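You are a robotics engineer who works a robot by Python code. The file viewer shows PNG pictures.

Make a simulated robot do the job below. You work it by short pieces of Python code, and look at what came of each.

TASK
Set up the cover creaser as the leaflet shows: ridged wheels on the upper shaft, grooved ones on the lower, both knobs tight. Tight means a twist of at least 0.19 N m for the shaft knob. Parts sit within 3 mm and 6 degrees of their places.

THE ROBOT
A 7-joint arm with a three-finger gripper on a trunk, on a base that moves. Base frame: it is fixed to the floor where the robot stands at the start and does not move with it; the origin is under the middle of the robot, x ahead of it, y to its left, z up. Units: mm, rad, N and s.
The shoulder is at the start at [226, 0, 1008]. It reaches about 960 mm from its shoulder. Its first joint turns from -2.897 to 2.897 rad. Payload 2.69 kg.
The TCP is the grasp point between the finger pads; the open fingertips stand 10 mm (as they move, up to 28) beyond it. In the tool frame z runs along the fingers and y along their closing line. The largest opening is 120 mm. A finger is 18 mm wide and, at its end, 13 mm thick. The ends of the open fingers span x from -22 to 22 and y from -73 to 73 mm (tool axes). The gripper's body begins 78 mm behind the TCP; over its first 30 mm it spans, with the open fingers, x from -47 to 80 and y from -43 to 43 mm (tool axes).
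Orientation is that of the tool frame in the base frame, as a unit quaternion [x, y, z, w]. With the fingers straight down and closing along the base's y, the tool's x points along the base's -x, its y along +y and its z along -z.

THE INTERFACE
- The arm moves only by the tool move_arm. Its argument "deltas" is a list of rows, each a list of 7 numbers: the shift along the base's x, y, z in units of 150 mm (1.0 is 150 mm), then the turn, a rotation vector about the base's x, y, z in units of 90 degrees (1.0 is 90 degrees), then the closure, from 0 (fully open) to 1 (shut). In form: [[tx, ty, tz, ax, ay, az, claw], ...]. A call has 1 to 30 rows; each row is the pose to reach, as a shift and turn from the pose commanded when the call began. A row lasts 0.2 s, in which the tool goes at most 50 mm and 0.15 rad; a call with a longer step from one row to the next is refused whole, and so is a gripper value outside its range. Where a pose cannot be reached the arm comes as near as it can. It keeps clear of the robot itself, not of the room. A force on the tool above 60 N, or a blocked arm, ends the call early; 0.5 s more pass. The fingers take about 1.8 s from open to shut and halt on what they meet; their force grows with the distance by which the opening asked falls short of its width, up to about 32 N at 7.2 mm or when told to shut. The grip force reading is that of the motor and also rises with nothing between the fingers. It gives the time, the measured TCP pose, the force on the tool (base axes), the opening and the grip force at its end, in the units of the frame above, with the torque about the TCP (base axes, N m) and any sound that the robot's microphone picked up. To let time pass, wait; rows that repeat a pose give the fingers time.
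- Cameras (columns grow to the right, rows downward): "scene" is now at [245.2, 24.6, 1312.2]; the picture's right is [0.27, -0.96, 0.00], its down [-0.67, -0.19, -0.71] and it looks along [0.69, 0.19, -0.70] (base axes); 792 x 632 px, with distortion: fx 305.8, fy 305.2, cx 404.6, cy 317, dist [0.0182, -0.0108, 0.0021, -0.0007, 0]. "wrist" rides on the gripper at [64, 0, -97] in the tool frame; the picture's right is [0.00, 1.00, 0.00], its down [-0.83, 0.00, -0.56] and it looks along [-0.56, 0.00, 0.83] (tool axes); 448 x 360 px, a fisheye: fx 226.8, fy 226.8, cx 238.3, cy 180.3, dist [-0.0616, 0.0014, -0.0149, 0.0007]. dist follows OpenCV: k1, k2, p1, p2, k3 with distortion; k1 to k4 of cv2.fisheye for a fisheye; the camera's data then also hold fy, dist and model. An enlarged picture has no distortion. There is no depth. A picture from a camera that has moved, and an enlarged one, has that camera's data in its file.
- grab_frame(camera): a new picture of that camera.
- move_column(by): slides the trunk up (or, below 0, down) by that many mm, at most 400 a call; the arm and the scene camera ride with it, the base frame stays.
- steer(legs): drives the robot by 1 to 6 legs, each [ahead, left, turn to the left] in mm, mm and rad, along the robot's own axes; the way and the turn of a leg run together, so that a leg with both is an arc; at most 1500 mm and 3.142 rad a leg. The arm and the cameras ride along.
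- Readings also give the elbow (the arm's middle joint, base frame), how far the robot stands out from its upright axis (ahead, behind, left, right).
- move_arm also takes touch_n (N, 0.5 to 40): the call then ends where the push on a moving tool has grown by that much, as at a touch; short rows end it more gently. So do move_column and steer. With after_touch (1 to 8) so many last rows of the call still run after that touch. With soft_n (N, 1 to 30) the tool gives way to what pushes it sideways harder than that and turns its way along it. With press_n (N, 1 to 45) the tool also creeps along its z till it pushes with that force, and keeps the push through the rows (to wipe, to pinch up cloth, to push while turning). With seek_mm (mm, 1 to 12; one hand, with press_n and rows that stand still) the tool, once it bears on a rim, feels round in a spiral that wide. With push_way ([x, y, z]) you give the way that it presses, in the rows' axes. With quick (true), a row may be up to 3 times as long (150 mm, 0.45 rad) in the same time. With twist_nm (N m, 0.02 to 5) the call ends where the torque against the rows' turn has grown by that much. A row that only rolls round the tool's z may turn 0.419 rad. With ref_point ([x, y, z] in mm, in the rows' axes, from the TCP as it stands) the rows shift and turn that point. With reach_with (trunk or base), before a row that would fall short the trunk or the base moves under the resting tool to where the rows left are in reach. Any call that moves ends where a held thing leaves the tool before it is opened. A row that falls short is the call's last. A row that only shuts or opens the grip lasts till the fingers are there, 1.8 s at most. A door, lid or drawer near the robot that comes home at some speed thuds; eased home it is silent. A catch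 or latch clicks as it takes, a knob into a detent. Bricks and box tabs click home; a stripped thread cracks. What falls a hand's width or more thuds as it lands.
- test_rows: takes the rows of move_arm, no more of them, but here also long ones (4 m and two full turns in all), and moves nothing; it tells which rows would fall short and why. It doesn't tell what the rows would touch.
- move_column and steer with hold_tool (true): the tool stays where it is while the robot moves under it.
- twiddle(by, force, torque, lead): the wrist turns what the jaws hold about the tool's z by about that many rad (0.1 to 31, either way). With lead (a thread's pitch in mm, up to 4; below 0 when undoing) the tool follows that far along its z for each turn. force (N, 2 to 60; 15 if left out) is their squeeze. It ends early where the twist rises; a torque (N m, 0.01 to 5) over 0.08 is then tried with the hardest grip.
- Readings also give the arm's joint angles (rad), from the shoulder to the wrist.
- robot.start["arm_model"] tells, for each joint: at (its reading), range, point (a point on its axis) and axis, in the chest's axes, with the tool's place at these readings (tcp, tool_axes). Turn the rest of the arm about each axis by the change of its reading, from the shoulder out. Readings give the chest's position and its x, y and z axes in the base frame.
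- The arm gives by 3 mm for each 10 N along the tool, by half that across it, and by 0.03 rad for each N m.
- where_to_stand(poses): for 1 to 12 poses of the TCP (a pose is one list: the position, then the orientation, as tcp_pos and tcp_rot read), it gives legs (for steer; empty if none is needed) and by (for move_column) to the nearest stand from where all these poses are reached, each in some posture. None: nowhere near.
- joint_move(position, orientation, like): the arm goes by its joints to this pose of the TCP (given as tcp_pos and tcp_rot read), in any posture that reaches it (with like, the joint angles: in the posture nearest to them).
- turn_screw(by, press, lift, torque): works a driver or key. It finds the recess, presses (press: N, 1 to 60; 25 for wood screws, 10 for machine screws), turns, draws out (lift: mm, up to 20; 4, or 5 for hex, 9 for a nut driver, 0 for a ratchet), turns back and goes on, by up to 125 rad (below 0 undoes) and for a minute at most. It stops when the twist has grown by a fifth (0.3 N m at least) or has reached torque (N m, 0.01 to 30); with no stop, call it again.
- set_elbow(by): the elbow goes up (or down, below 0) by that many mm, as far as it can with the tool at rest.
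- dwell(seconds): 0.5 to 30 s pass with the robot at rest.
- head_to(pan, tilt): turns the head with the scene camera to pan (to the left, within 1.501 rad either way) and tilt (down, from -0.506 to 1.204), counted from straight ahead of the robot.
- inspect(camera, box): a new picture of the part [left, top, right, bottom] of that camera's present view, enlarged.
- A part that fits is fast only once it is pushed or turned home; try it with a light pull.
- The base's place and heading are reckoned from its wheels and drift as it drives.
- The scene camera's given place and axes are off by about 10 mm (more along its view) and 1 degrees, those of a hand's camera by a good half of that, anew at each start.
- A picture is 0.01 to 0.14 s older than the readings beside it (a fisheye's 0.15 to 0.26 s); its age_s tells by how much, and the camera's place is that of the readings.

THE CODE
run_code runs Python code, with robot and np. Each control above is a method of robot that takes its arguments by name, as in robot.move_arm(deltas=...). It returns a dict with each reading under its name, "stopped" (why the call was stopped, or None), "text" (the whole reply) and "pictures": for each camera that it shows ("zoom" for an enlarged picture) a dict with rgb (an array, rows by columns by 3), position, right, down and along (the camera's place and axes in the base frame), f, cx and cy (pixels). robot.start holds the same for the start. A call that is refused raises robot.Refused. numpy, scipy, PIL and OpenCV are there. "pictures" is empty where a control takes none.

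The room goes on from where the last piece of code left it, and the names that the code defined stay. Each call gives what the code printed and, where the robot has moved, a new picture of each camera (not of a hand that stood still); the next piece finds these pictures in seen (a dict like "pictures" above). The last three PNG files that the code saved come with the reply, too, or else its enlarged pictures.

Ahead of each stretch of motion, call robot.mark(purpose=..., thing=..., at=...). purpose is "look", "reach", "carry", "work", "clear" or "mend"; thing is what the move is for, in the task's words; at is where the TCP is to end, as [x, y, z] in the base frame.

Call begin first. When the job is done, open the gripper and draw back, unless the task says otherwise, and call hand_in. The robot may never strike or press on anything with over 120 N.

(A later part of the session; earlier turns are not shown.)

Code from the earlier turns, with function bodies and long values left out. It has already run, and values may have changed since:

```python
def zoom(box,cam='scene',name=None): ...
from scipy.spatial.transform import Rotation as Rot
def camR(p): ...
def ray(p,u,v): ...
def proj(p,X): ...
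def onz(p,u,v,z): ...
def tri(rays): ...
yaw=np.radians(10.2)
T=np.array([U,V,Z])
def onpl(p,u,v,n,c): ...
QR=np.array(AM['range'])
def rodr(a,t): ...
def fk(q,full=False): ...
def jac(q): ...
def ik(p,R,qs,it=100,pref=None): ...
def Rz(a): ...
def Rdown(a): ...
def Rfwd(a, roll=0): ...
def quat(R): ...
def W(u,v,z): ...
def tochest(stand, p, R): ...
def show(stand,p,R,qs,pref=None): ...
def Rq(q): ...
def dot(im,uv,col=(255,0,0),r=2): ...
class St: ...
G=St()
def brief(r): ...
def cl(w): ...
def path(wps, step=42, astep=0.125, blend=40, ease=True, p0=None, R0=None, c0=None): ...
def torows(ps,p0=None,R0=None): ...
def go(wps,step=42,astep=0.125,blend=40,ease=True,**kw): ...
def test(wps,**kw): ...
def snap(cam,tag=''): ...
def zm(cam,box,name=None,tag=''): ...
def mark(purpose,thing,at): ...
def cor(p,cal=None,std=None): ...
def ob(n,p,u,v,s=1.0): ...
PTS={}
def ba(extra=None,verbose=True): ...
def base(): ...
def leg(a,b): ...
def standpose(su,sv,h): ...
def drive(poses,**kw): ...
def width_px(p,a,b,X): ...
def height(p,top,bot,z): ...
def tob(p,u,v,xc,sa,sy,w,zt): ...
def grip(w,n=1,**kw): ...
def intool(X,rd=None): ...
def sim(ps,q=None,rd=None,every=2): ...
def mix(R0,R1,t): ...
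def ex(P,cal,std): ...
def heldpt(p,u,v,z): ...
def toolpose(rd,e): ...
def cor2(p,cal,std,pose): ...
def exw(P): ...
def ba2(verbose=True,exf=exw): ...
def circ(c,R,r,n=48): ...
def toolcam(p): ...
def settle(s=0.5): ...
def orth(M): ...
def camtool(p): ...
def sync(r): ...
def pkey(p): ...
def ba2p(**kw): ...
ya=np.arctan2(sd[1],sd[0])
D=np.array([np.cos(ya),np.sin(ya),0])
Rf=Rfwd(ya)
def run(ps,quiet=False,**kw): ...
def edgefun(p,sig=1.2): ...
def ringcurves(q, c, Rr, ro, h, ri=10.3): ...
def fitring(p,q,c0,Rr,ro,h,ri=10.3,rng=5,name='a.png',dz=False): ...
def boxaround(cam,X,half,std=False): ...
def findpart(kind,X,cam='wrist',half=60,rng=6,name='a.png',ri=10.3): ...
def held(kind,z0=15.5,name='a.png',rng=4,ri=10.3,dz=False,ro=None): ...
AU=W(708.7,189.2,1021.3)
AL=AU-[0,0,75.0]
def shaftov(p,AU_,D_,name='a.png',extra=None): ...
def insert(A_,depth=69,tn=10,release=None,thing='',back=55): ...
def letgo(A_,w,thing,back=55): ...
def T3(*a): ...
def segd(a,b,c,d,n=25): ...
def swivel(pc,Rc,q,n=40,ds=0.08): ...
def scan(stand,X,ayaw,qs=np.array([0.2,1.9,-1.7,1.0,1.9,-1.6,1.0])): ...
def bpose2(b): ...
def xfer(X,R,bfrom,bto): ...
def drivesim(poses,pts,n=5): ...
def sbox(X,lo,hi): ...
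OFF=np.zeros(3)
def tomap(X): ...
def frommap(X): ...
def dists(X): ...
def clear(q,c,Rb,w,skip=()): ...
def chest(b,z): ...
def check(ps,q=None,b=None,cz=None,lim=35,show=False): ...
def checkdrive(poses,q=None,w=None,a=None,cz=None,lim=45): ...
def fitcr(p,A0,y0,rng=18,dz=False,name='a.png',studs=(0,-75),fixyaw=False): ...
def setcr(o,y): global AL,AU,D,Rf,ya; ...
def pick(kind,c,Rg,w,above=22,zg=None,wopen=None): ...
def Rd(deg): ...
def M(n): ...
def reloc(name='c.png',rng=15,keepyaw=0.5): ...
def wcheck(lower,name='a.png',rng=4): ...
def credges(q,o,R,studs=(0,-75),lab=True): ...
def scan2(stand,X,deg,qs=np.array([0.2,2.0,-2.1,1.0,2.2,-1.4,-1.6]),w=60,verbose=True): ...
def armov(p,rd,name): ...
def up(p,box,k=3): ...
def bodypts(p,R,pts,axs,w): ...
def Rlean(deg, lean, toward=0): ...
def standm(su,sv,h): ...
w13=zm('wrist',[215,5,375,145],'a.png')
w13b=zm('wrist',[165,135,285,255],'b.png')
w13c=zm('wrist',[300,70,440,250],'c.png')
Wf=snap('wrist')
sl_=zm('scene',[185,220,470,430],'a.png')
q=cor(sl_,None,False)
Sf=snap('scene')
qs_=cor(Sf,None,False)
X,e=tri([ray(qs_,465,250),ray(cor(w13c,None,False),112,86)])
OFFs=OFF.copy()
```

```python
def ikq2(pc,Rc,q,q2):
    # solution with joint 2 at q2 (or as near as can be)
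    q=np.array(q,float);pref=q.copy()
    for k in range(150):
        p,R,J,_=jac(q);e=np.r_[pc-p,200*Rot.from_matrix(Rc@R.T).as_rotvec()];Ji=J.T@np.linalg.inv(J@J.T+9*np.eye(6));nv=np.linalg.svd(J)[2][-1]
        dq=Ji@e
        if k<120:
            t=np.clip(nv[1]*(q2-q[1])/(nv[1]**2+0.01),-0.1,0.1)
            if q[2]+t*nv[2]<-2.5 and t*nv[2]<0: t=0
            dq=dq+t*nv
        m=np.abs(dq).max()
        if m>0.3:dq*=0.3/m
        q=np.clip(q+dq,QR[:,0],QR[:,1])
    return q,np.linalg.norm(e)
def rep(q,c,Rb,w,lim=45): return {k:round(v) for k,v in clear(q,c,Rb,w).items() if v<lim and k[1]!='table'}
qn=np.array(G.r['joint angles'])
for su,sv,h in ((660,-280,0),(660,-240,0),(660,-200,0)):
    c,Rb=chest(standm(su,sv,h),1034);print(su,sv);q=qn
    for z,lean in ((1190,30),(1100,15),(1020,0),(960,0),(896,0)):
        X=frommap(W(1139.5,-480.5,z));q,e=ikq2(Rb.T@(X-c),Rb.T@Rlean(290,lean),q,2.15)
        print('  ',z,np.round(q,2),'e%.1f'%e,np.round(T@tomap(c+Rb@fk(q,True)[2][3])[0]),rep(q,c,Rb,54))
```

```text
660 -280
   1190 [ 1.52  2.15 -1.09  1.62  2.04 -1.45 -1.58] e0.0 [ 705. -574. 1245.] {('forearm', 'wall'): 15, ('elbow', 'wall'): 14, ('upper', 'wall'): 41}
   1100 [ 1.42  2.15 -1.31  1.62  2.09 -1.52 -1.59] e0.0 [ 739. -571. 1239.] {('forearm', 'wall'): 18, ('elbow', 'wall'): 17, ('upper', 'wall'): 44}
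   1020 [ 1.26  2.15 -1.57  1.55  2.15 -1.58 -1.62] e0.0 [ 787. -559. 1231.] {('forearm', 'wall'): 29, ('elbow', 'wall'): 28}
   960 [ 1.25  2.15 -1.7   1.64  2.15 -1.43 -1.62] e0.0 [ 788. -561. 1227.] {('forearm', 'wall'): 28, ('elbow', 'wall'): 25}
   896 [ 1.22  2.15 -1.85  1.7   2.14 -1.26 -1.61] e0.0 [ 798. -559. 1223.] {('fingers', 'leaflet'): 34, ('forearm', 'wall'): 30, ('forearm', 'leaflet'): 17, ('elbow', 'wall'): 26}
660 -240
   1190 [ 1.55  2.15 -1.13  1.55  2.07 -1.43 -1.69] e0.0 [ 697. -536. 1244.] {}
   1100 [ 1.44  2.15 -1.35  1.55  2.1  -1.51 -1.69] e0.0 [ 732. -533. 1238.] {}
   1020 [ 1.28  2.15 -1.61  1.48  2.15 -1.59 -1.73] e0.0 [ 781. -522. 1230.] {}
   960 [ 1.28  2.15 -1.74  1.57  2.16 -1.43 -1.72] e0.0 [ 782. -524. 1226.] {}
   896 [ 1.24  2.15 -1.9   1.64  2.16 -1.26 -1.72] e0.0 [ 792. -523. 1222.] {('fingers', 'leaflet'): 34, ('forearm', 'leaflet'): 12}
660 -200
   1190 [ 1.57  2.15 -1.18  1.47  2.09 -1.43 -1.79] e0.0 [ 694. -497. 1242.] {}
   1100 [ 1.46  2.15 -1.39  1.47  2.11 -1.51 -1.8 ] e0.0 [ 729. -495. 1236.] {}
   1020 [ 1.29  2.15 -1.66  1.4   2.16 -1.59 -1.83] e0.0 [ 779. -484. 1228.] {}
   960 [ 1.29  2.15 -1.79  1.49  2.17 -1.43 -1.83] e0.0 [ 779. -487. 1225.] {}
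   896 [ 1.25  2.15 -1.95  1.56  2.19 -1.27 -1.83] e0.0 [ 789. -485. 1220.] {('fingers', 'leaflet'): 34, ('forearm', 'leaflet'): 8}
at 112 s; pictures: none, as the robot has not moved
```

```python
def checkj(qa,qb,c,Rb,w,lim=45,n=20,show=False):
    worst={}
    for t in np.linspace(0,1,n+1):
        q=qa+(qb-qa)*t
        if show and round(t*n)%4==0: print('   ',np.round(T@tomap(c+Rb@fk(q)[0])[0]))
        for k,d in clear(q,c,Rb,w).items():
            if d<worst.get(k,(lim,))[0]: worst[k]=(round(d),round(float(t),2))
    print('  joint near:',worst)
bB=standm(665,-262,0);c,Rb=chest(bB,1034);checkdrive([bB],w=54)
X=frommap(W(1139.5,-480.5,945));Rg=Rd(290)
qp,e=ikq2(Rb.T@(X-c),Rb.T@Rg,qn,2.15);print(qp,e);checkj(qn,qp,c,Rb,54,show=True)
check(path([(frommap(W(1139.5,-480.5,897)),Rg,None)],p0=X,R0=Rg,step=10),q=qp,b=bB,cz=1034)
mark('reach','red spacer',frommap(W(1139.5,-480.5,897)))
t0=G.r['time'];r=drive([bB]);print('took',r['time']-t0)
```

```text
drive near: {} base u max 439 v min -285
[ 1.277  2.15  -1.737  1.647  2.146 -1.39  -1.657] 2.3586238255631643e-13
    [1245. -342. 1191.]
    [1241. -351. 1147.]
    [1230. -372. 1097.]
    [1210. -402. 1044.]
    [1180. -439.  992.]
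    [1140. -481.  945.]
  joint near: {('elbow', 'wall'): (39, 1.0), ('forearm', 'wall'): (41, 1.0)}
rows 6 err 0.0 limit room [1.59 0.02 0.77 0.87 0.72 0.63 1.35] end q [ 1.26  2.1  -1.8   1.69  2.08 -1.31 -1.62] elbow [ 795. -562. 1208.]
  near: {('forearm', 'leaflet'): (13, 5), ('elbow', 'wall'): (31, 5), ('fingers', 'table'): (19, 5), ('forearm', 'wall'): (32, 5), ('fingers', 'leaflet'): (35, 5)}
legs [[150.221  23.378   0.004]]
t 114.1 stop: None tcp [1288.47, -121.29, 1192.43] uvz [1246.628 -347.541 1192.43 ] F [0.4, 0.4, -0.2] Tq [0.01, 0.01, -0.01] w 54.4 ff 0.1
   q [0.871, 1.866, -0.897, 1.426, 1.475, -1.833, -1.433] elbow [ 905.71  -509.947 1160.   ] base [482.4, -184.2, 0.171] chest z 1034.3
took 1.7999999999999972
at 114 s; pictures: scene, wrist
```

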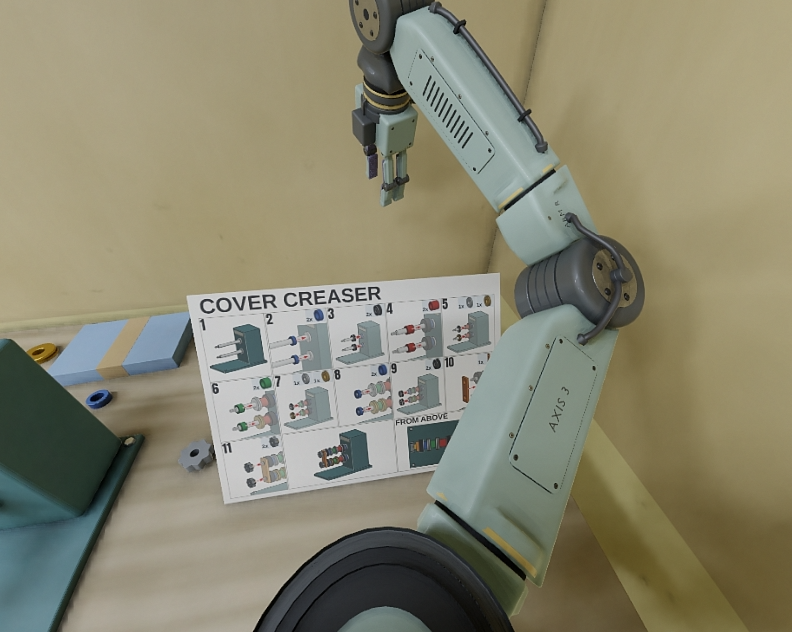

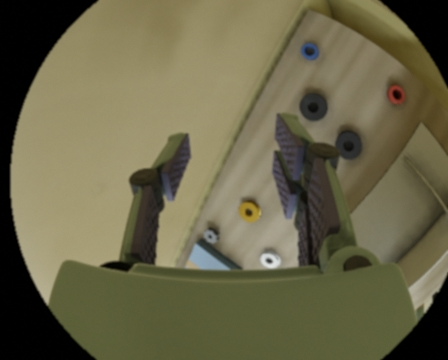

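```python
settle()
w14=zm('wrist',[270,0,420,130],'a.png');s14=zm('scene',[440,220,560,330],'b.png');w14b=zm('wrist',[300,0,448,200],'c.png')
```

```text
at 115 s; pictures: scene, wrist, a.png, b.png, c.png
```

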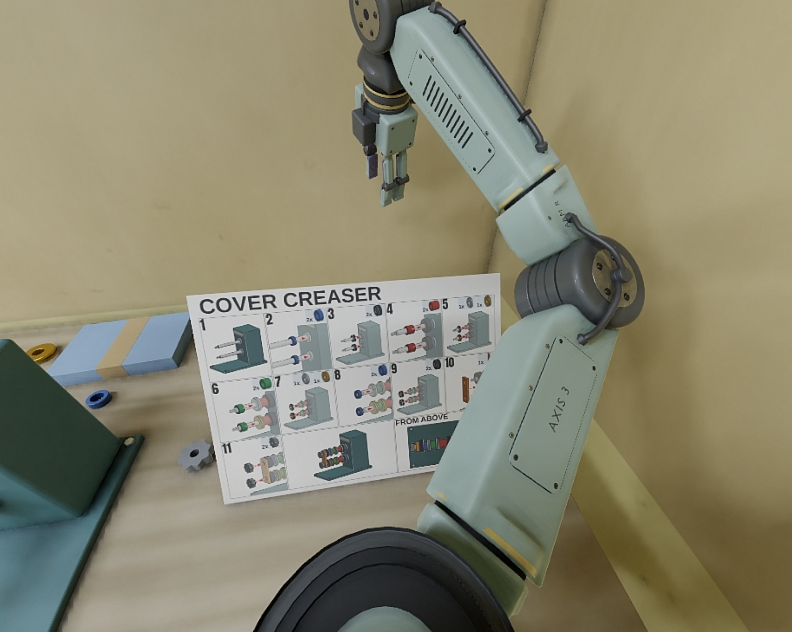

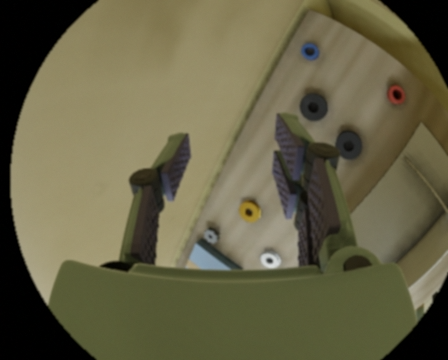

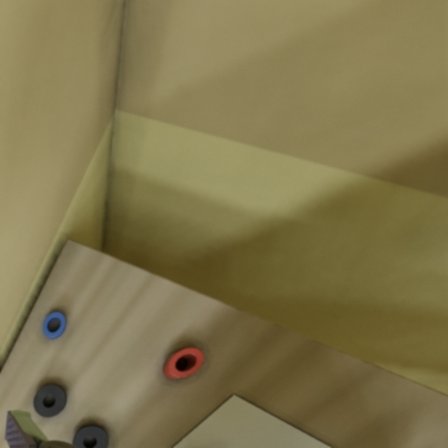

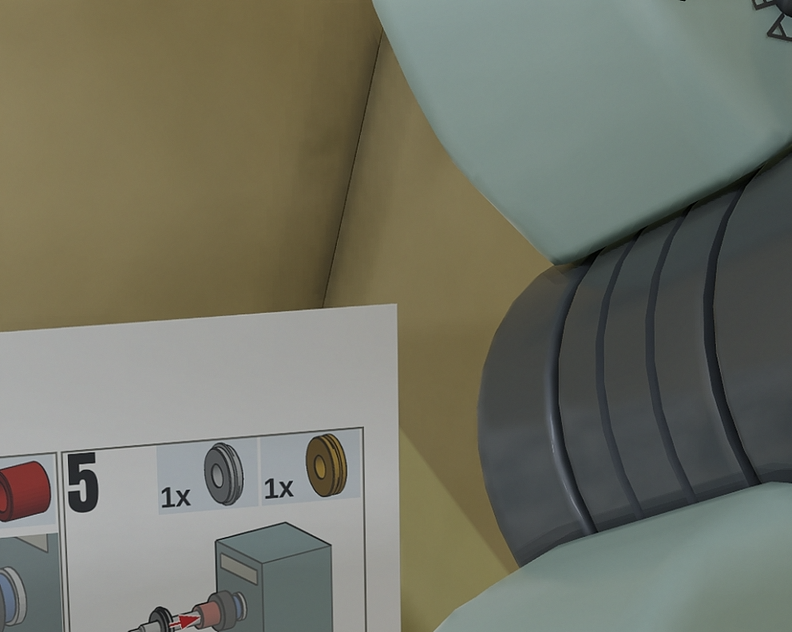

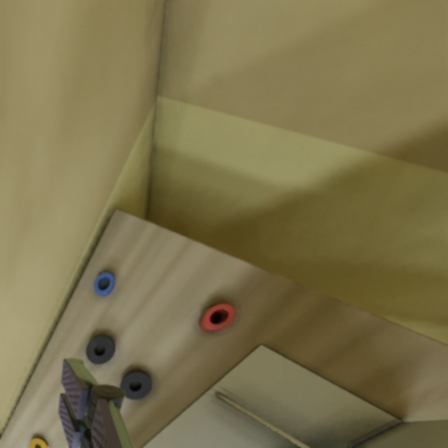

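```python
C_=lambda p: cor(p,None,False)
m=lambda X: T@tomap(X)[0]
X,e=tri([ray(C_(w14),115,110),ray(C_(w13c),112,86)]);print('dado corner',m(X),e)
# vertical corner line from horizontal bearings
def bear(p,u,v): o,d=ray(C_(p),u,v);d=d*[1,1,0];return o*[1,1,0],d/np.linalg.norm(d)
X,e=tri([bear(w14,124,10),bear(w13c,82,0),bear(s14,350,185),bear(w14,104,240)]);print('corner',m(X),e)
print('red2',m(onz(C_(w14),184.5,363,880)),'blue4',m(onz(C_(w14),55,325,864)),'blk3',m(onz(C_(w14),49.5,402,868)),'table corner',m(onz(C_(w14),69,239,850)),'TR',m(onz(C_(s14),397,304,1114)))
zd=m(tri([ray(C_(w14),115,110),ray(C_(w13c),112,86)])[0])[2]
Sg=snap('scene');print('dado right',m(onz(C_(Sg),590,420,zd)),m(onz(C_(Sg),745,628,zd)),m(onz(C_(w14),440,195,zd)),'dado back',m(onz(C_(w14),2,340,zd)),m(onz(C_(Sg),0,322,zd)))
```

```text
dado corner [1384.124 -654.142  868.782] [1.238151213142067, 1.2381512131417822]
corner [1382.894 -653.396    0.   ] [0.13834053331902396, 2.9976533961424536, 2.3072702989880156, 0.8959681021723043]
red2 [1142.116 -482.59   880.   ] blue4 [1320.223 -457.585  864.   ] blk3 [1259.711 -361.153  868.   ] table corner [1369.447 -553.647  850.   ] TR [1020.452 -479.49  1114.   ]
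dado right [ 902.891 -650.35   868.782] [ 635.156 -658.801  868.782] [1078.508 -658.869  868.782] dado back [1387.553 -405.044  868.782] [1377.291  553.554  868.782]
at 115 s; pictures: none, as the robot has not moved
```

```python
def here(): return np.array(G.r['joint angles']),np.array(G.r['chest position']),np.array(G.r['chest axes']).T
def jmove(X,R,q2=2.15,w=54,do=True,qs=None):
    qn,c,Rb=here();qp,e=ikq2(Rb.T@(X-c),Rb.T@R,qn if qs is None else qs,q2);print('like',np.round(qp,2),'e%.1f'%e);checkj(qn,qp,c,Rb,w)
    if do:
        r=robot.joint_move(position=[float(x) for x in X],orientation=quat(R),like=[float(x) for x in qp]);sync(r);brief(r);print('  now near',rep(*here(),w));return r
X=frommap(W(1142,-482.5,940))
r=jmove(X,Rg,2.155);settle()
c=findpart('red',X,rng=8,half=70)
s15=zm('scene',[430,190,640,360],'b.png')
```

```text
like [ 1.27  2.15 -1.76  1.64  2.15 -1.37 -1.67] e0.0
  joint near: {('elbow', 'wall'): (42, 1.0), ('forearm', 'wall'): (43, 1.0), ('forearm', 'leaflet'): (44, 1.0)}
t 116.6 stop: None tcp [1212.37, -279.91, 940.31] uvz [1143.641 -490.178  940.31 ] F [0.1, 0.3, -0.2] Tq [-0.01, -0.02, -0.02] w 54.4 ff 0.0
   q [1.279, 2.072, -1.679, 1.63, 2.068, -1.447, -1.627] elbow [ 789.476 -561.884 1205.6  ] base [482.8, -184.0, 0.171] chest z 1034.8
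  now near {('forearm', 'wall'): 30, ('forearm', 'leaflet'): 40, ('elbow', 'wall'): 31}
red at [1140.908 -491.073  880.   ] shift [-3.126 -0.434  0.   ]
at 117 s; pictures: scene, wrist, a.png, b.png
```

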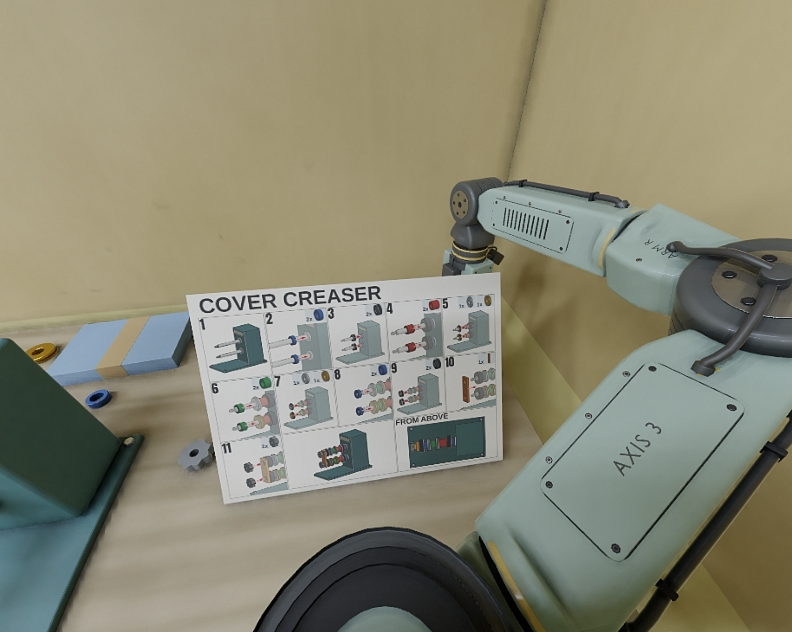

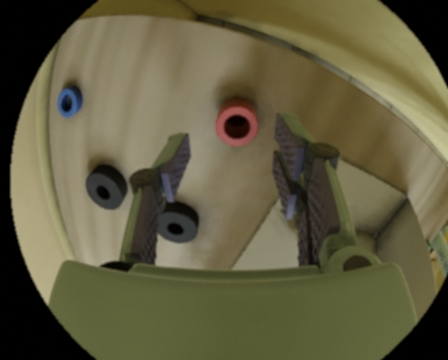

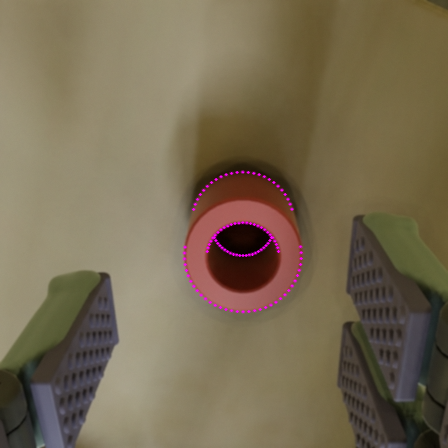

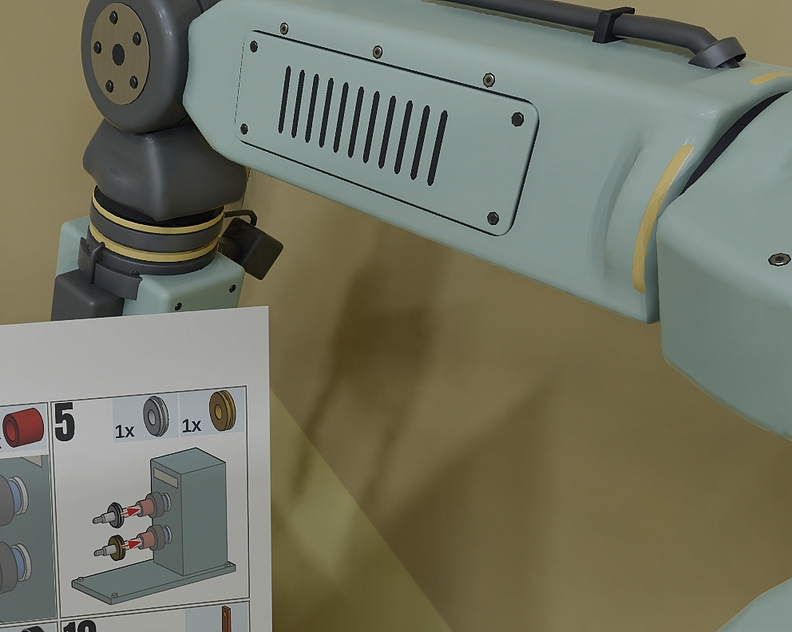

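```python
zg=897
ps=path([([c[0],c[1],zg],Rg,None)],step=12)
q=check(ps,lim=45)
qn,cc,Rb=here();qh,e=ikq2(Rb.T@(G.p-cc),Rb.T@G.R,qn,2.15);check(ps,q=qh,lim=45)
```

```text
rows 5 err 0.0 limit room [1.58 0.1  0.83 0.88 0.8  0.57 1.38] end q [ 1.28  2.02 -1.73  1.68  2.01 -1.38 -1.6 ] elbow [ 793. -572. 1187.]
  near: {('forearm', 'wall'): (22, 4), ('forearm', 'leaflet'): (11, 4), ('elbow', 'wall'): (22, 4), ('fingers', 'table'): (19, 4), ('fingers', 'leaflet'): (34, 4)}
rows 5 err 0.0 limit room [1.6  0.02 0.75 0.88 0.72 0.64 1.34] end q [ 1.26  2.1  -1.81  1.68  2.09 -1.3  -1.64] elbow [ 794. -558. 1210.]
  near: {('forearm', 'wall'): (35, 4), ('forearm', 'leaflet'): (14, 4), ('elbow', 'wall'): (34, 4), ('fingers', 'table'): (19, 4), ('fingers', 'leaflet'): (34, 4)}
at 117 s; pictures: none, as the robot has not moved
```

```python
r=go([([c[0],c[1],918],Rg,None),([c[0],c[1],zg],Rg,None)],step=12,blend=6)
print(rep(*here(),54))
s16=zm('scene',[440,200,620,340],'b.png')
r=grip(22)
hc=held('red',z0=G.meas[2]-880)
```

```text
t 118.5 stop: None tcp [1211.28, -281.21, 898.7] uvz [1142.338 -491.265  898.7  ] F [0.5, -0.5, -0.3] Tq [0.02, -0.01, -0.02] w 54.4 ff 0.1
   q [1.293, 1.895, -1.611, 1.679, 1.89, -1.497, -1.553] elbow [ 796.454 -586.916 1146.2  ] base [482.9, -184.0, 0.171] chest z 1033.7
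   > joints allow a turn about the tool's z of: [1.92, -1.396]
{('fingers', 'leaflet'): 36, ('forearm', 'wall'): 5, ('forearm', 'leaflet'): 7, ('elbow', 'wall'): 9, ('upper', 'wall'): 37}
t 119.4 stop: None tcp [1211.1, -281.21, 898.8] uvz [1142.161 -491.233  898.8  ] F [-0.5, -0.5, 1.0] Tq [0.02, -0.01, -0.02] w 32.6 ff 31.8
   q [1.295, 1.897, -1.611, 1.679, 1.89, -1.497, -1.553] elbow [ 796.454 -586.916 1146.2  ] base [482.8, -184.0, 0.171] chest z 1033.7
   > mean force: [0.09, -0.08, 0.01]
   > joints allow a turn about the tool's z of: [1.92, -1.396]
held red [-0.323  0.062 18.798]
at 119 s; pictures: scene, wrist, b.png, a.png
```

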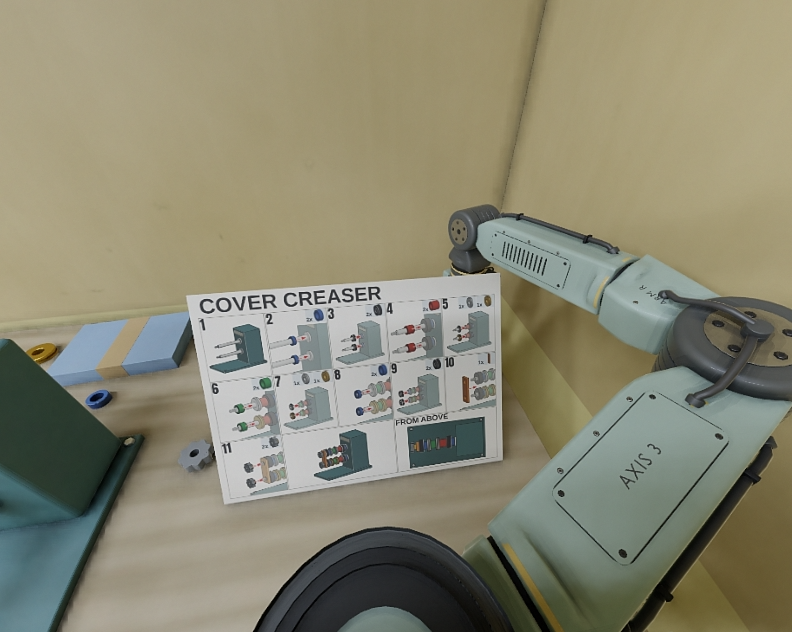

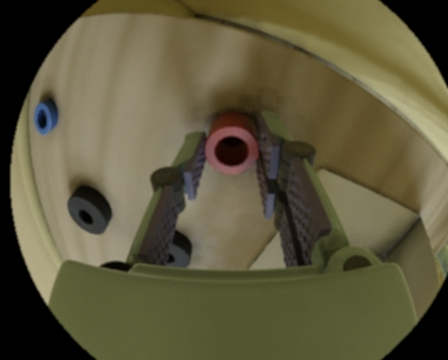

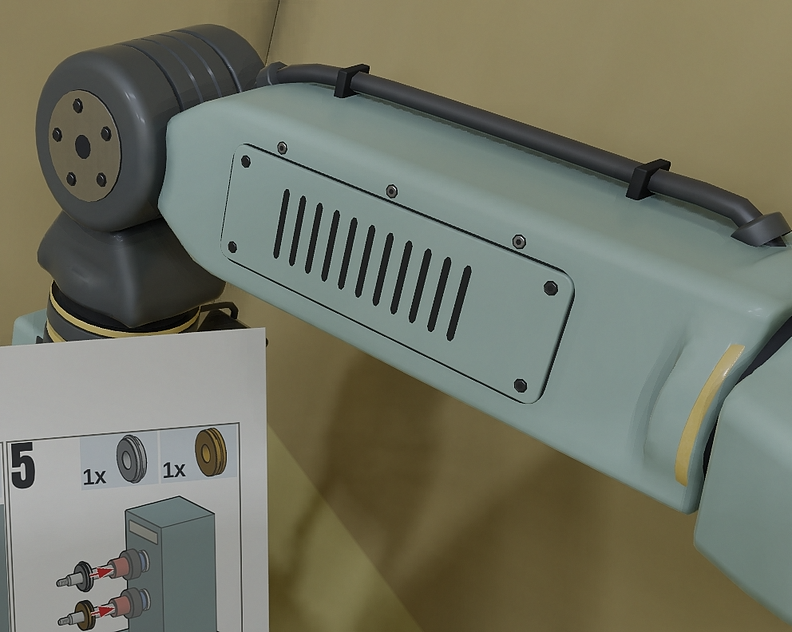

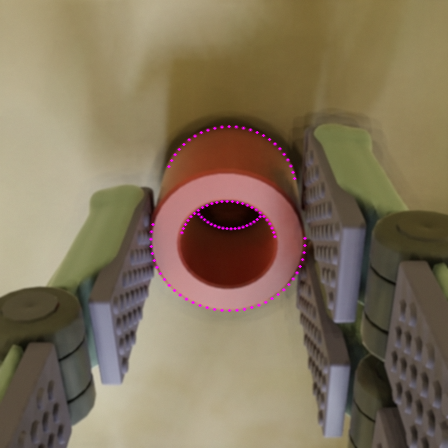

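```python
mark('carry','red spacer',AU+D*69)
wp=[(G.p+W(6,10,32),Rg,None)];check(path(wp,ease=False))
r=go(wp,ease=False);print(rep(*here(),33))
Xh=frommap(W(1225,-340,1215));Rh=Rlean(295,35)
jmove(Xh,Rh,1.9,w=33,do=False)
```

```text
rows 1 err 0.0 limit room [1.59 0.23 0.99 0.92 0.93 0.46 1.45] end q [ 1.27  1.94 -1.57  1.65  1.93 -1.54 -1.55] elbow [ 799. -580. 1162.]
  near: {('forearm', 'wall'): (14, 0), ('forearm', 'leaflet'): (20, 0), ('elbow', 'wall'): (16, 0)}
t 120.1 stop: None tcp [1214.52, -270.26, 928.44] uvz [1147.466 -481.062  928.44 ] F [-0.7, -0.2, 0.4] Tq [0.01, -0.01, 0.01] w 32.6 ff 32.2
   q [1.269, 1.888, -1.529, 1.646, 1.888, -1.587, -1.532] elbow [ 802.251 -587.451 1147.9  ] base [482.8, -184.0, 0.171] chest z 1033.5
   > joints allow a turn about the tool's z of: [2.094, -1.396]
{('forearm', 'wall'): 9, ('forearm', 'leaflet'): 18, ('elbow', 'wall'): 13, ('upper', 'wall'): 38}
like [ 0.95  1.9  -0.87  1.51  1.51 -1.78 -1.39] e0.0
  joint near: {('forearm', 'wall'): (9, 0.0), ('forearm', 'leaflet'): (18, 0.0), ('elbow', 'wall'): (13, 0.0), ('upper', 'wall'): (38, 0.0)}
at 120 s; pictures: scene, wrist
```

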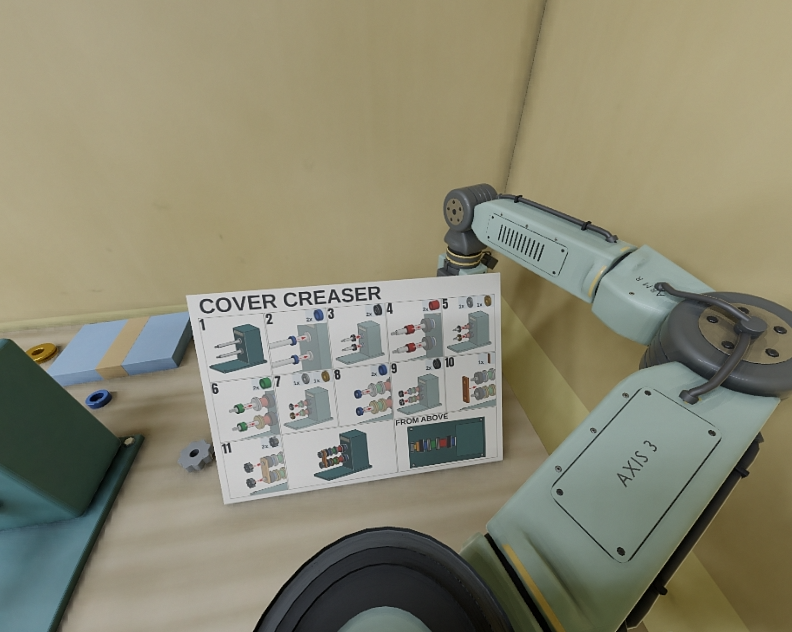

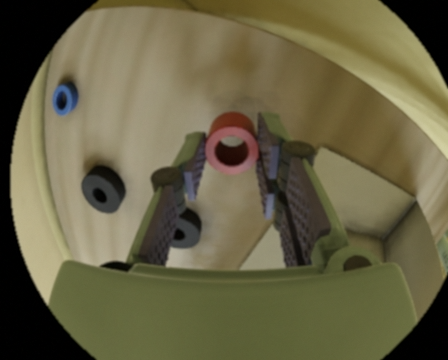

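```python
r=jmove(Xh,Rh,1.9,w=33)
RST=(145,-125,0.2);bR=standm(*RST);checkdrive([bR],w=33)
r=drive([bR])
o,y=reloc('a.png',rng=18)
```

```text
like [ 0.95  1.9  -0.87  1.51  1.51 -1.78 -1.39] e0.0
  joint near: {('forearm', 'wall'): (9, 0.0), ('forearm', 'leaflet'): (18, 0.0), ('elbow', 'wall'): (13, 0.0), ('upper', 'wall'): (38, 0.0)}
t 121.6 stop: None tcp [1270.62, -123.75, 1215.92] uvz [1228.624 -346.802 1215.92 ] F [0.1, 0.0, 0.0] Tq [-0.01, -0.03, 0.01] w 32.6 ff 31.9
   q [1.115, 2.129, -1.091, 1.511, 1.798, -1.508, -1.407] elbow [ 822.754 -520.93  1234.7  ] base [482.8, -184.1, 0.171] chest z 1033.7
  now near {}
  drive near: {} base u max 440 v min -262
legs [[-505.38   142.346    0.203]]
t 125.0 stop: None tcp [710.46, 34.67, 1215.5] uvz [ 705.371  -91.69  1215.5  ] F [0.4, -1.0, -0.2] Tq [-0.02, -0.03, 0.02] w 32.6 ff 31.7
   q [1.115, 2.129, -1.093, 1.511, 1.798, -1.508, -1.407] elbow [ 346.277 -346.7   1238.2  ] base [-50.8, -193.5, 0.382] chest z 1033.7
creaser shift along,left 2.2 -5.4 dz 0.0 yaw -0.35 deg score 667
at 125 s; pictures: scene, wrist, a.png
```

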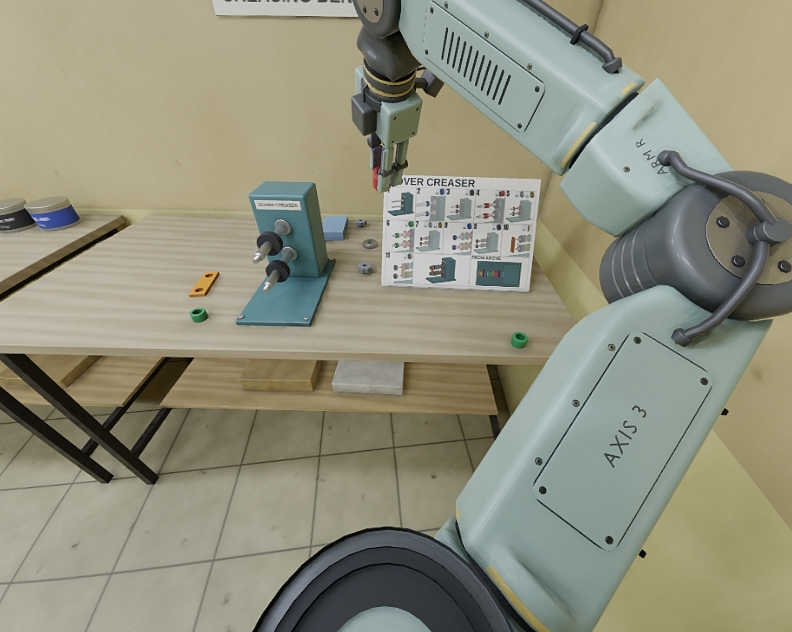

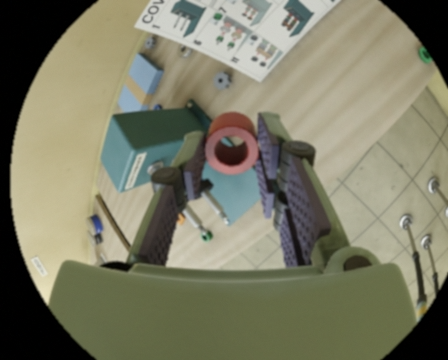

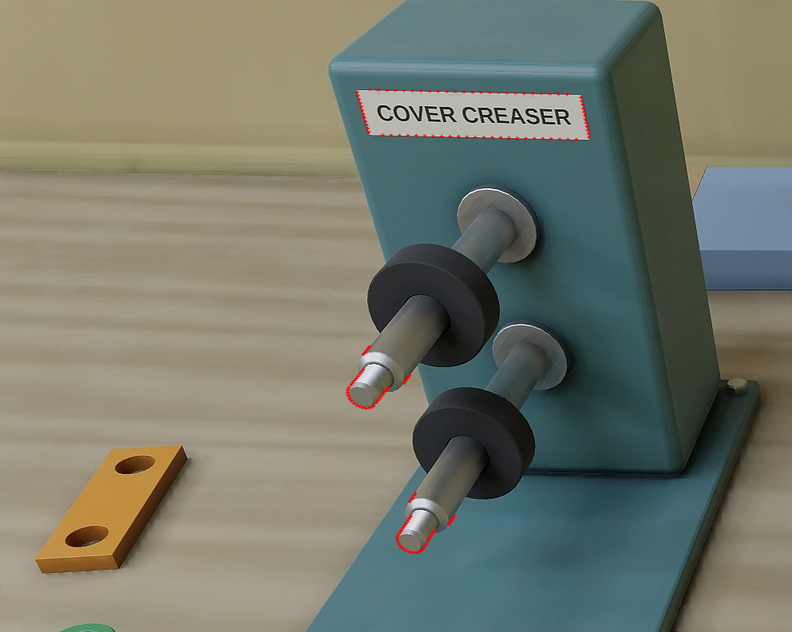

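```python
setcr(o+D*1.5,y+np.radians(0.15))
wp=[(AU-D*85+W(0,-60,25),mix(G.R,Rf,0.85),None),(AU-D*73,Rf,None)]
q=check(path(wp,blend=70));test(wp+[(AU+D*69,Rf,None)],blend=70)
r=go(wp,blend=70);settle();print('off',Rf.T@(G.p-AU))
o,y=wcheck(False);hc=held('red',z0=18.8,name='b.png')
```

```text
AU [ 710.451  184.13  1021.3  ] yaw 10.447562075498087 OFF [-2.762  5.364  0.008]
rows 13 err 0.0 limit room [1.73 0.   0.6  0.31 1.1  0.21 1.62] end q [ 0.27  2.13 -1.97  2.13  0.49 -1.8  -0.96] elbow [ 454. -120. 1212.]
  near: {}
every row is in reach
t 128.0 stop: None tcp [593.16, 293.97, 1022.68] uvz [ 635.843  184.284 1022.68 ] F [0.0, 0.6, 0.2] Tq [0.01, 0.01, -0.04] w 32.6 ff 31.5
   q [0.328, 1.981, -1.85, 2.133, 0.372, -1.869, -1.103] elbow [ 477.372 -140.455 1170.7  ] base [-51.2, -193.5, 0.382] chest z 1034.2
   > joints allow a turn about the tool's z of: [5.585, -2.094]
off [  1.114  -0.104 -74.797]
creaser shift along,left 1.2 0.6 dz 0.0 yaw 0.39 deg score 410
held red [ 0.052 -0.269 18.8  ]
at 128 s; pictures: scene, wrist, a.png, b.png
```

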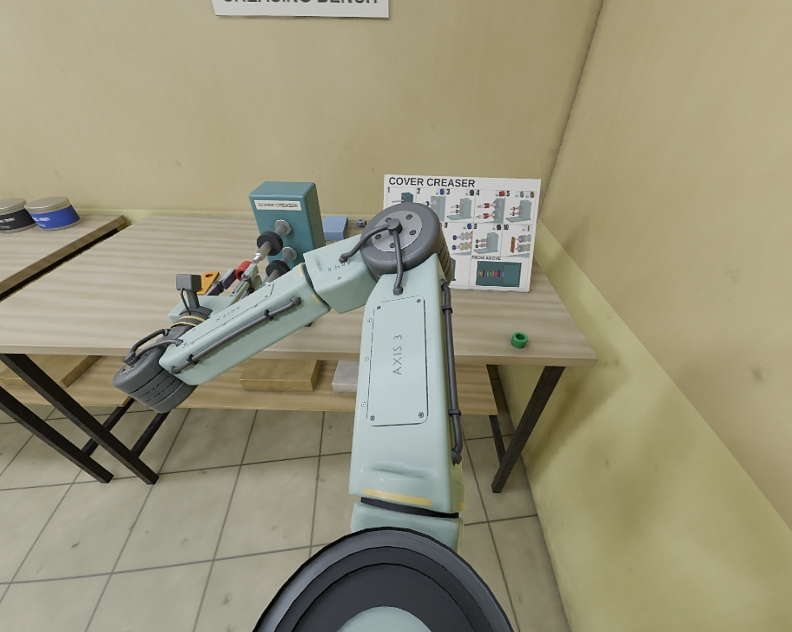

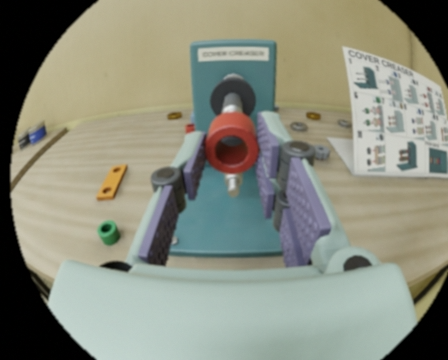

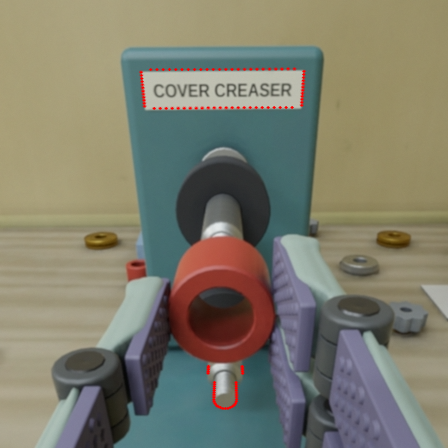

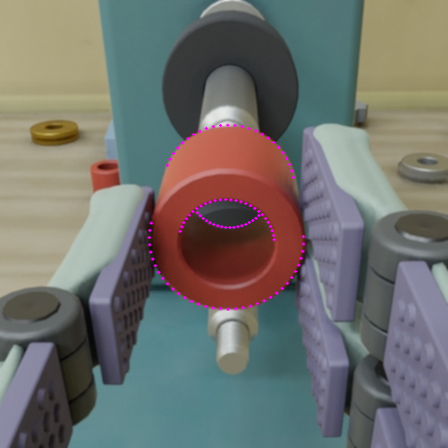

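```python
setcr(AU+Rz(ya)@[1.0,0.3,0],ya+np.radians(0.15))
def insert(A_,depth=69,tn=12,front=30):
    r=go([(A_-D*(front+10),Rf,None),(A_+D*depth,Rf,None)],step=10,blend=6,touch_n=tn);print('off',Rf.T@(G.meas-A_));return r
At=AU-[0,0,0.4]
r=insert(At,front=49)
if not r['stopped']: letgo(At,54,'red spacer')
```

```text
AU [ 711.449  184.434 1021.3  ] yaw 10.597562075498088 OFF [-3.64   4.653  0.005]
t 134.7 stop: None tcp [735.86, 319.46, 1019.98] uvz [ 780.802  184.102 1019.98 ] F [-1.2, -1.0, 2.4] Tq [0.05, -0.06, -0.02] w 32.6 ff 31.8
   q [0.372, 1.88, -1.88, 1.756, 0.232, -1.496, -1.215] elbow [ 486.489 -156.422 1134.2  ] base [-51.2, -193.5, 0.382] chest z 1033.5
   > joints allow a turn about the tool's z of: [5.585, -2.094]
off [-0.916  0.818 69.349]
t 137.0 stop: None tcp [614.79, 296.84, 1021.12] uvz [ 657.639  183.279 1021.12 ] F [-0.4, -0.5, 0.3] Tq [0.01, 0.01, 0.02] w 53.8 ff 0.1
   q [0.363, 1.923, -1.833, 2.093, 0.297, -1.822, -1.161] elbow [ 482.398 -149.793 1148.7  ] base [-51.1, -193.5, 0.382] chest z 1034.5
   > joints allow a turn about the tool's z of: [5.585, -1.92]
at 137 s; pictures: scene, wrist
```

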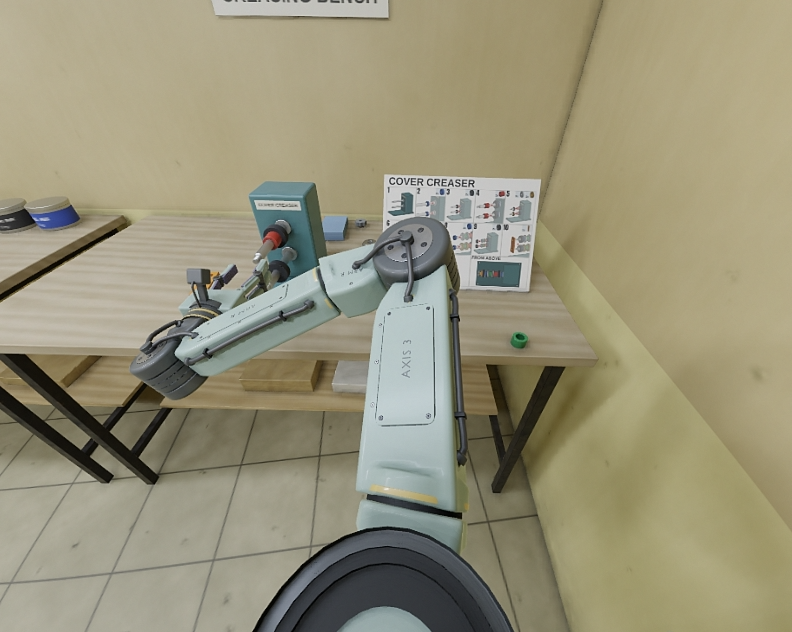

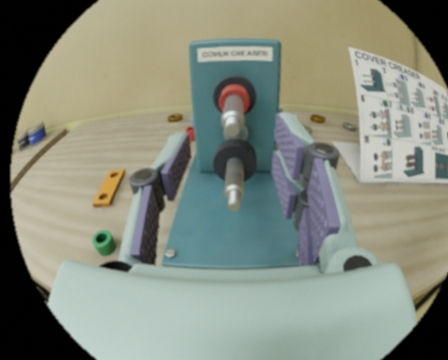

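```python
bL=standm(505,620,-0.6)
r1=M('red1');Rg=Rd(145)
Xt,Rt_=xfer(frommap(W(1060,365,1100)),Rlean(145,12,-28),bL,base());print(m(Xt),np.degrees(np.arctan2(Rt_[1,0],Rt_[0,0])-yaw))
wp=[(frommap(W(650,140,1050)),mix(Rf,Rd(280),0.3),None),(frommap(W(690,110,1095)),mix(Rf,Rd(255),0.8),None),(Xt,Rt_,cl(54))]
q=check(path(wp,blend=70),show=True);test(wp,blend=70)
legs_=[standm(215,380,-0.15),bL];checkdrive(legs_,q,54,lim=60)
p0,R0=xfer(Xt,Rt_,base(),bL)
q=check(path([([r1[0],r1[1],960],Rg,None),([r1[0],r1[1],894],Rg,None)],p0=p0,R0=R0),q=q,b=bL,lim=50)
```

```text
[ 703.228   91.858 1100.   ] -168.79344738728273
0 [ 656.  179. 1024.] elbow [ 482. -152. 1149.] [ 0.37  1.92 -1.79  2.09  0.36 -1.84 -1.16]
3 [ 654.  150. 1042.] elbow [ 486. -163. 1136.] [ 0.4   1.85 -1.54  2.01  0.63 -1.96 -1.13]
6 [ 659.  131. 1057.] elbow [ 482. -159. 1150.] [ 0.39  1.88 -1.43  1.85  0.92 -2.01 -0.98]
9 [ 671.  122. 1071.] elbow [ 475. -147. 1170.] [ 0.36  1.94 -1.4   1.62  1.17 -2.01 -0.81]
12 [ 683.  113. 1084.] elbow [ 471. -138. 1181.] [ 0.33  1.97 -1.38  1.37  1.38 -2.01 -0.67]
15 [ 692.  105. 1094.] elbow [ 469. -133. 1186.] [ 0.32  1.98 -1.36  1.16  1.54 -2.01 -0.51]
18 [ 696.  100. 1096.] elbow [ 470. -140. 1182.] [ 0.34  1.97 -1.32  1.12  1.57 -2.   -0.18]
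21 [ 700.   95. 1098.] elbow [ 472. -154. 1176.] [ 0.38  1.95 -1.28  1.12  1.61 -1.97  0.16]
24 [ 703.   91. 1099.] elbow [ 473. -173. 1171.] [ 0.43  1.93 -1.23  1.16  1.63 -1.92  0.52]
27 [ 705.   87. 1100.] elbow [ 472. -191. 1166.] [ 0.48  1.91 -1.2   1.22  1.64 -1.87  0.81]
rows 28 err 0.0 limit room [2.38 0.18 0.78 0.48 1.23 0.   1.84] end q [ 0.48  1.91 -1.2   1.22  1.64 -1.87  0.81] elbow [ 472. -191. 1166.]
  near: {('fingers', 'shaftU'): (24, 2)}
every row is in reach
  drive near: {('fingers', 'shaftU'): (26, np.float64(0.45))} base u max 318 v min -181
rows 7 err 0.0 limit room [2.41 0.28 1.16 0.93 1.23 0.15 2.22] end q [ 0.4   1.64 -1.4   1.02  1.54 -1.75  0.64] elbow [ 731.  330. 1066.]
  near: {('knuckles', 'housing'): (48, 4), ('body', 'housing'): (42, 4), ('forearm', 'housing'): (1, 6), ('fingers', 'table'): (16, 6), ('fingers', 'foot'): (35, 6), ('fingers', 'box'): (36, 5), ('knuckles', 'foot'): (50, 6), ('knuckles', 'box'): (42, 6)}
at 137 s; pictures: scene, wrist
```

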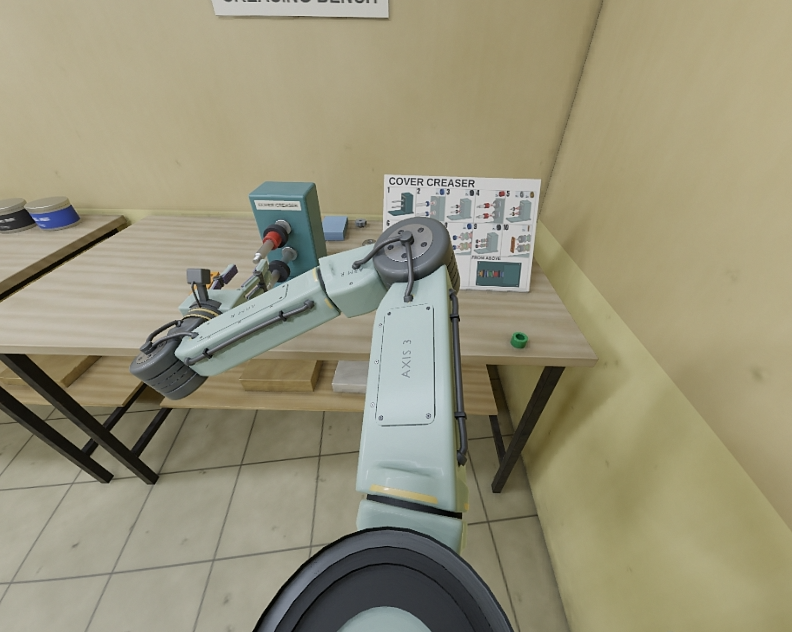

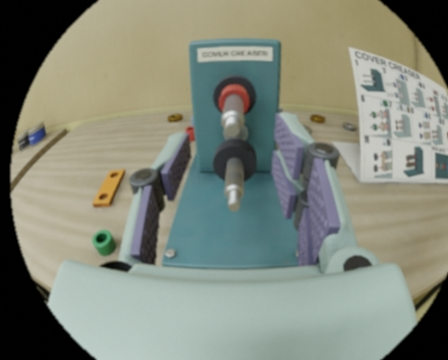

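```python
bL=standm(535,690,-0.6)
Xt,Rt_=xfer(frommap(W(1070,400,1100)),Rlean(185,28,-28),bL,base());print(m(Xt),np.degrees(np.arctan2(Rt_[1,0],Rt_[0,0])-yaw))
wp=[(frommap(W(645,120,1055)),mix(Rf,Rlean(270,28,15),0.45),None),(Xt,Rt_,cl(54))]
q=check(path(wp,blend=70),show=True);test(wp,blend=70)
legs_=[standm(215,400,-0.15),bL];checkdrive(legs_,q,54,lim=60)
p0,R0=xfer(Xt,Rt_,base(),bL)
q=check(path([([r1[0],r1[1],950],Rg,None),([r1[0],r1[1],894],Rg,None)],p0=p0,R0=R0),q=q,b=bL,lim=50)
wp2=[(np.array([r1[0],r1[1],950]),Rg,None),(frommap(W(1000,400,1000)),Rd(120),None),(frommap(W(800,400,990)),mix(Rd(90),Rf,0.35),None),(frommap(W(635,275,960)),mix(Rd(90),Rf,0.9),None),(AL-D*72,Rf,None),(AL+D*69,Rf,None)]
q=check(path(wp2,p0=np.array([r1[0],r1[1],894]),R0=Rg,blend=70),q=q,b=bL,lim=40)
```

```text
[ 714.756   53.231 1100.   ] -125.30419989338515
0 [ 656.  179. 1023.] elbow [ 483. -153. 1148.] [ 0.37  1.91 -1.79  2.09  0.34 -1.84 -1.15]
3 [ 652.  151. 1038.] elbow [ 487. -173. 1126.] [ 0.43  1.83 -1.57  2.07  0.52 -1.93 -1.04]
6 [ 649.  123. 1052.] elbow [ 490. -191. 1103.] [ 0.47  1.74 -1.35  2.03  0.7  -2.01 -0.92]
9 [ 659.  104. 1063.] elbow [ 487. -200. 1110.] [ 0.5   1.75 -1.25  1.93  0.87 -2.01 -0.68]
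12 [ 674.   89. 1073.] elbow [ 487. -206. 1104.] [ 0.51  1.72 -1.15  1.81  0.98 -2.01 -0.46]
15 [ 690.   75. 1082.] elbow [ 489. -211. 1091.] [ 0.52  1.68 -1.04  1.7   1.06 -2.01 -0.27]
18 [ 705.   60. 1092.] elbow [ 490. -215. 1073.] [ 0.52  1.62 -0.91  1.61  1.11 -2.   -0.07]
21 [ 717.   48. 1100.] elbow [ 490. -220. 1059.] [ 0.52  1.57 -0.81  1.55  1.14 -1.98  0.09]
rows 22 err 0.0 limit room [2.34 0.25 0.77 0.47 1.73 0.   1.85] end q [ 0.52  1.57 -0.81  1.55  1.14 -1.98  0.09] elbow [ 490. -220. 1059.]
  near: {('fingers', 'shaftU'): (27, 2)}
every row is in reach
  drive near: {('fingers', 'shaftU'): (28, np.float64(0.55)), ('knuckles', 'shaftU'): (59, np.float64(0.4)), ('fingers', 'housing'): (58, np.float64(0.8))} base u max 348 v min -181
rows 10 err 0.0 limit room [2.36 0.59 1.56 0.85 1.71 0.   2.57] end q [ 0.4   1.46 -1.    0.95  1.12 -1.95  0.43] elbow [ 757.  396. 1012.]
  near: {('body', 'housing'): (42, 8), ('forearm', 'housing'): (19, 9), ('knuckles', 'housing'): (48, 8), ('fingers', 'table'): (16, 9), ('fingers', 'foot'): (35, 9), ('fingers', 'box'): (36, 8), ('knuckles', 'foot'): (50, 9), ('knuckles', 'box'): (42, 9)}
rows 30 err 0.0 limit room [1.08 0.52 1.43 0.46 0.87 0.   0.76] end q [ 1.52  0.63 -0.74  1.78  1.84 -1.25  2.24] elbow [438. 473. 758.]
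  near: {('fingers', 'table'): (37, 0), ('fingers', 'box'): (38, 0), ('forearm', 'housing'): (22, 0), ('fingers', 'shaftL'): (-1, 29), ('knuckles', 'shaftL'): (3, 29), ('fingers', 'shaftU'): (34, 29), ('knuckles', 'shaftU'): (34, 29), ('body', 'foot'): (31, 29), ('body', 'shaftU'): (21, 29), ('body', 'shaftL'): (8, 29), ('camera', 'shaftU'): (15, 29)}
at 137 s; pictures: scene, wrist
```

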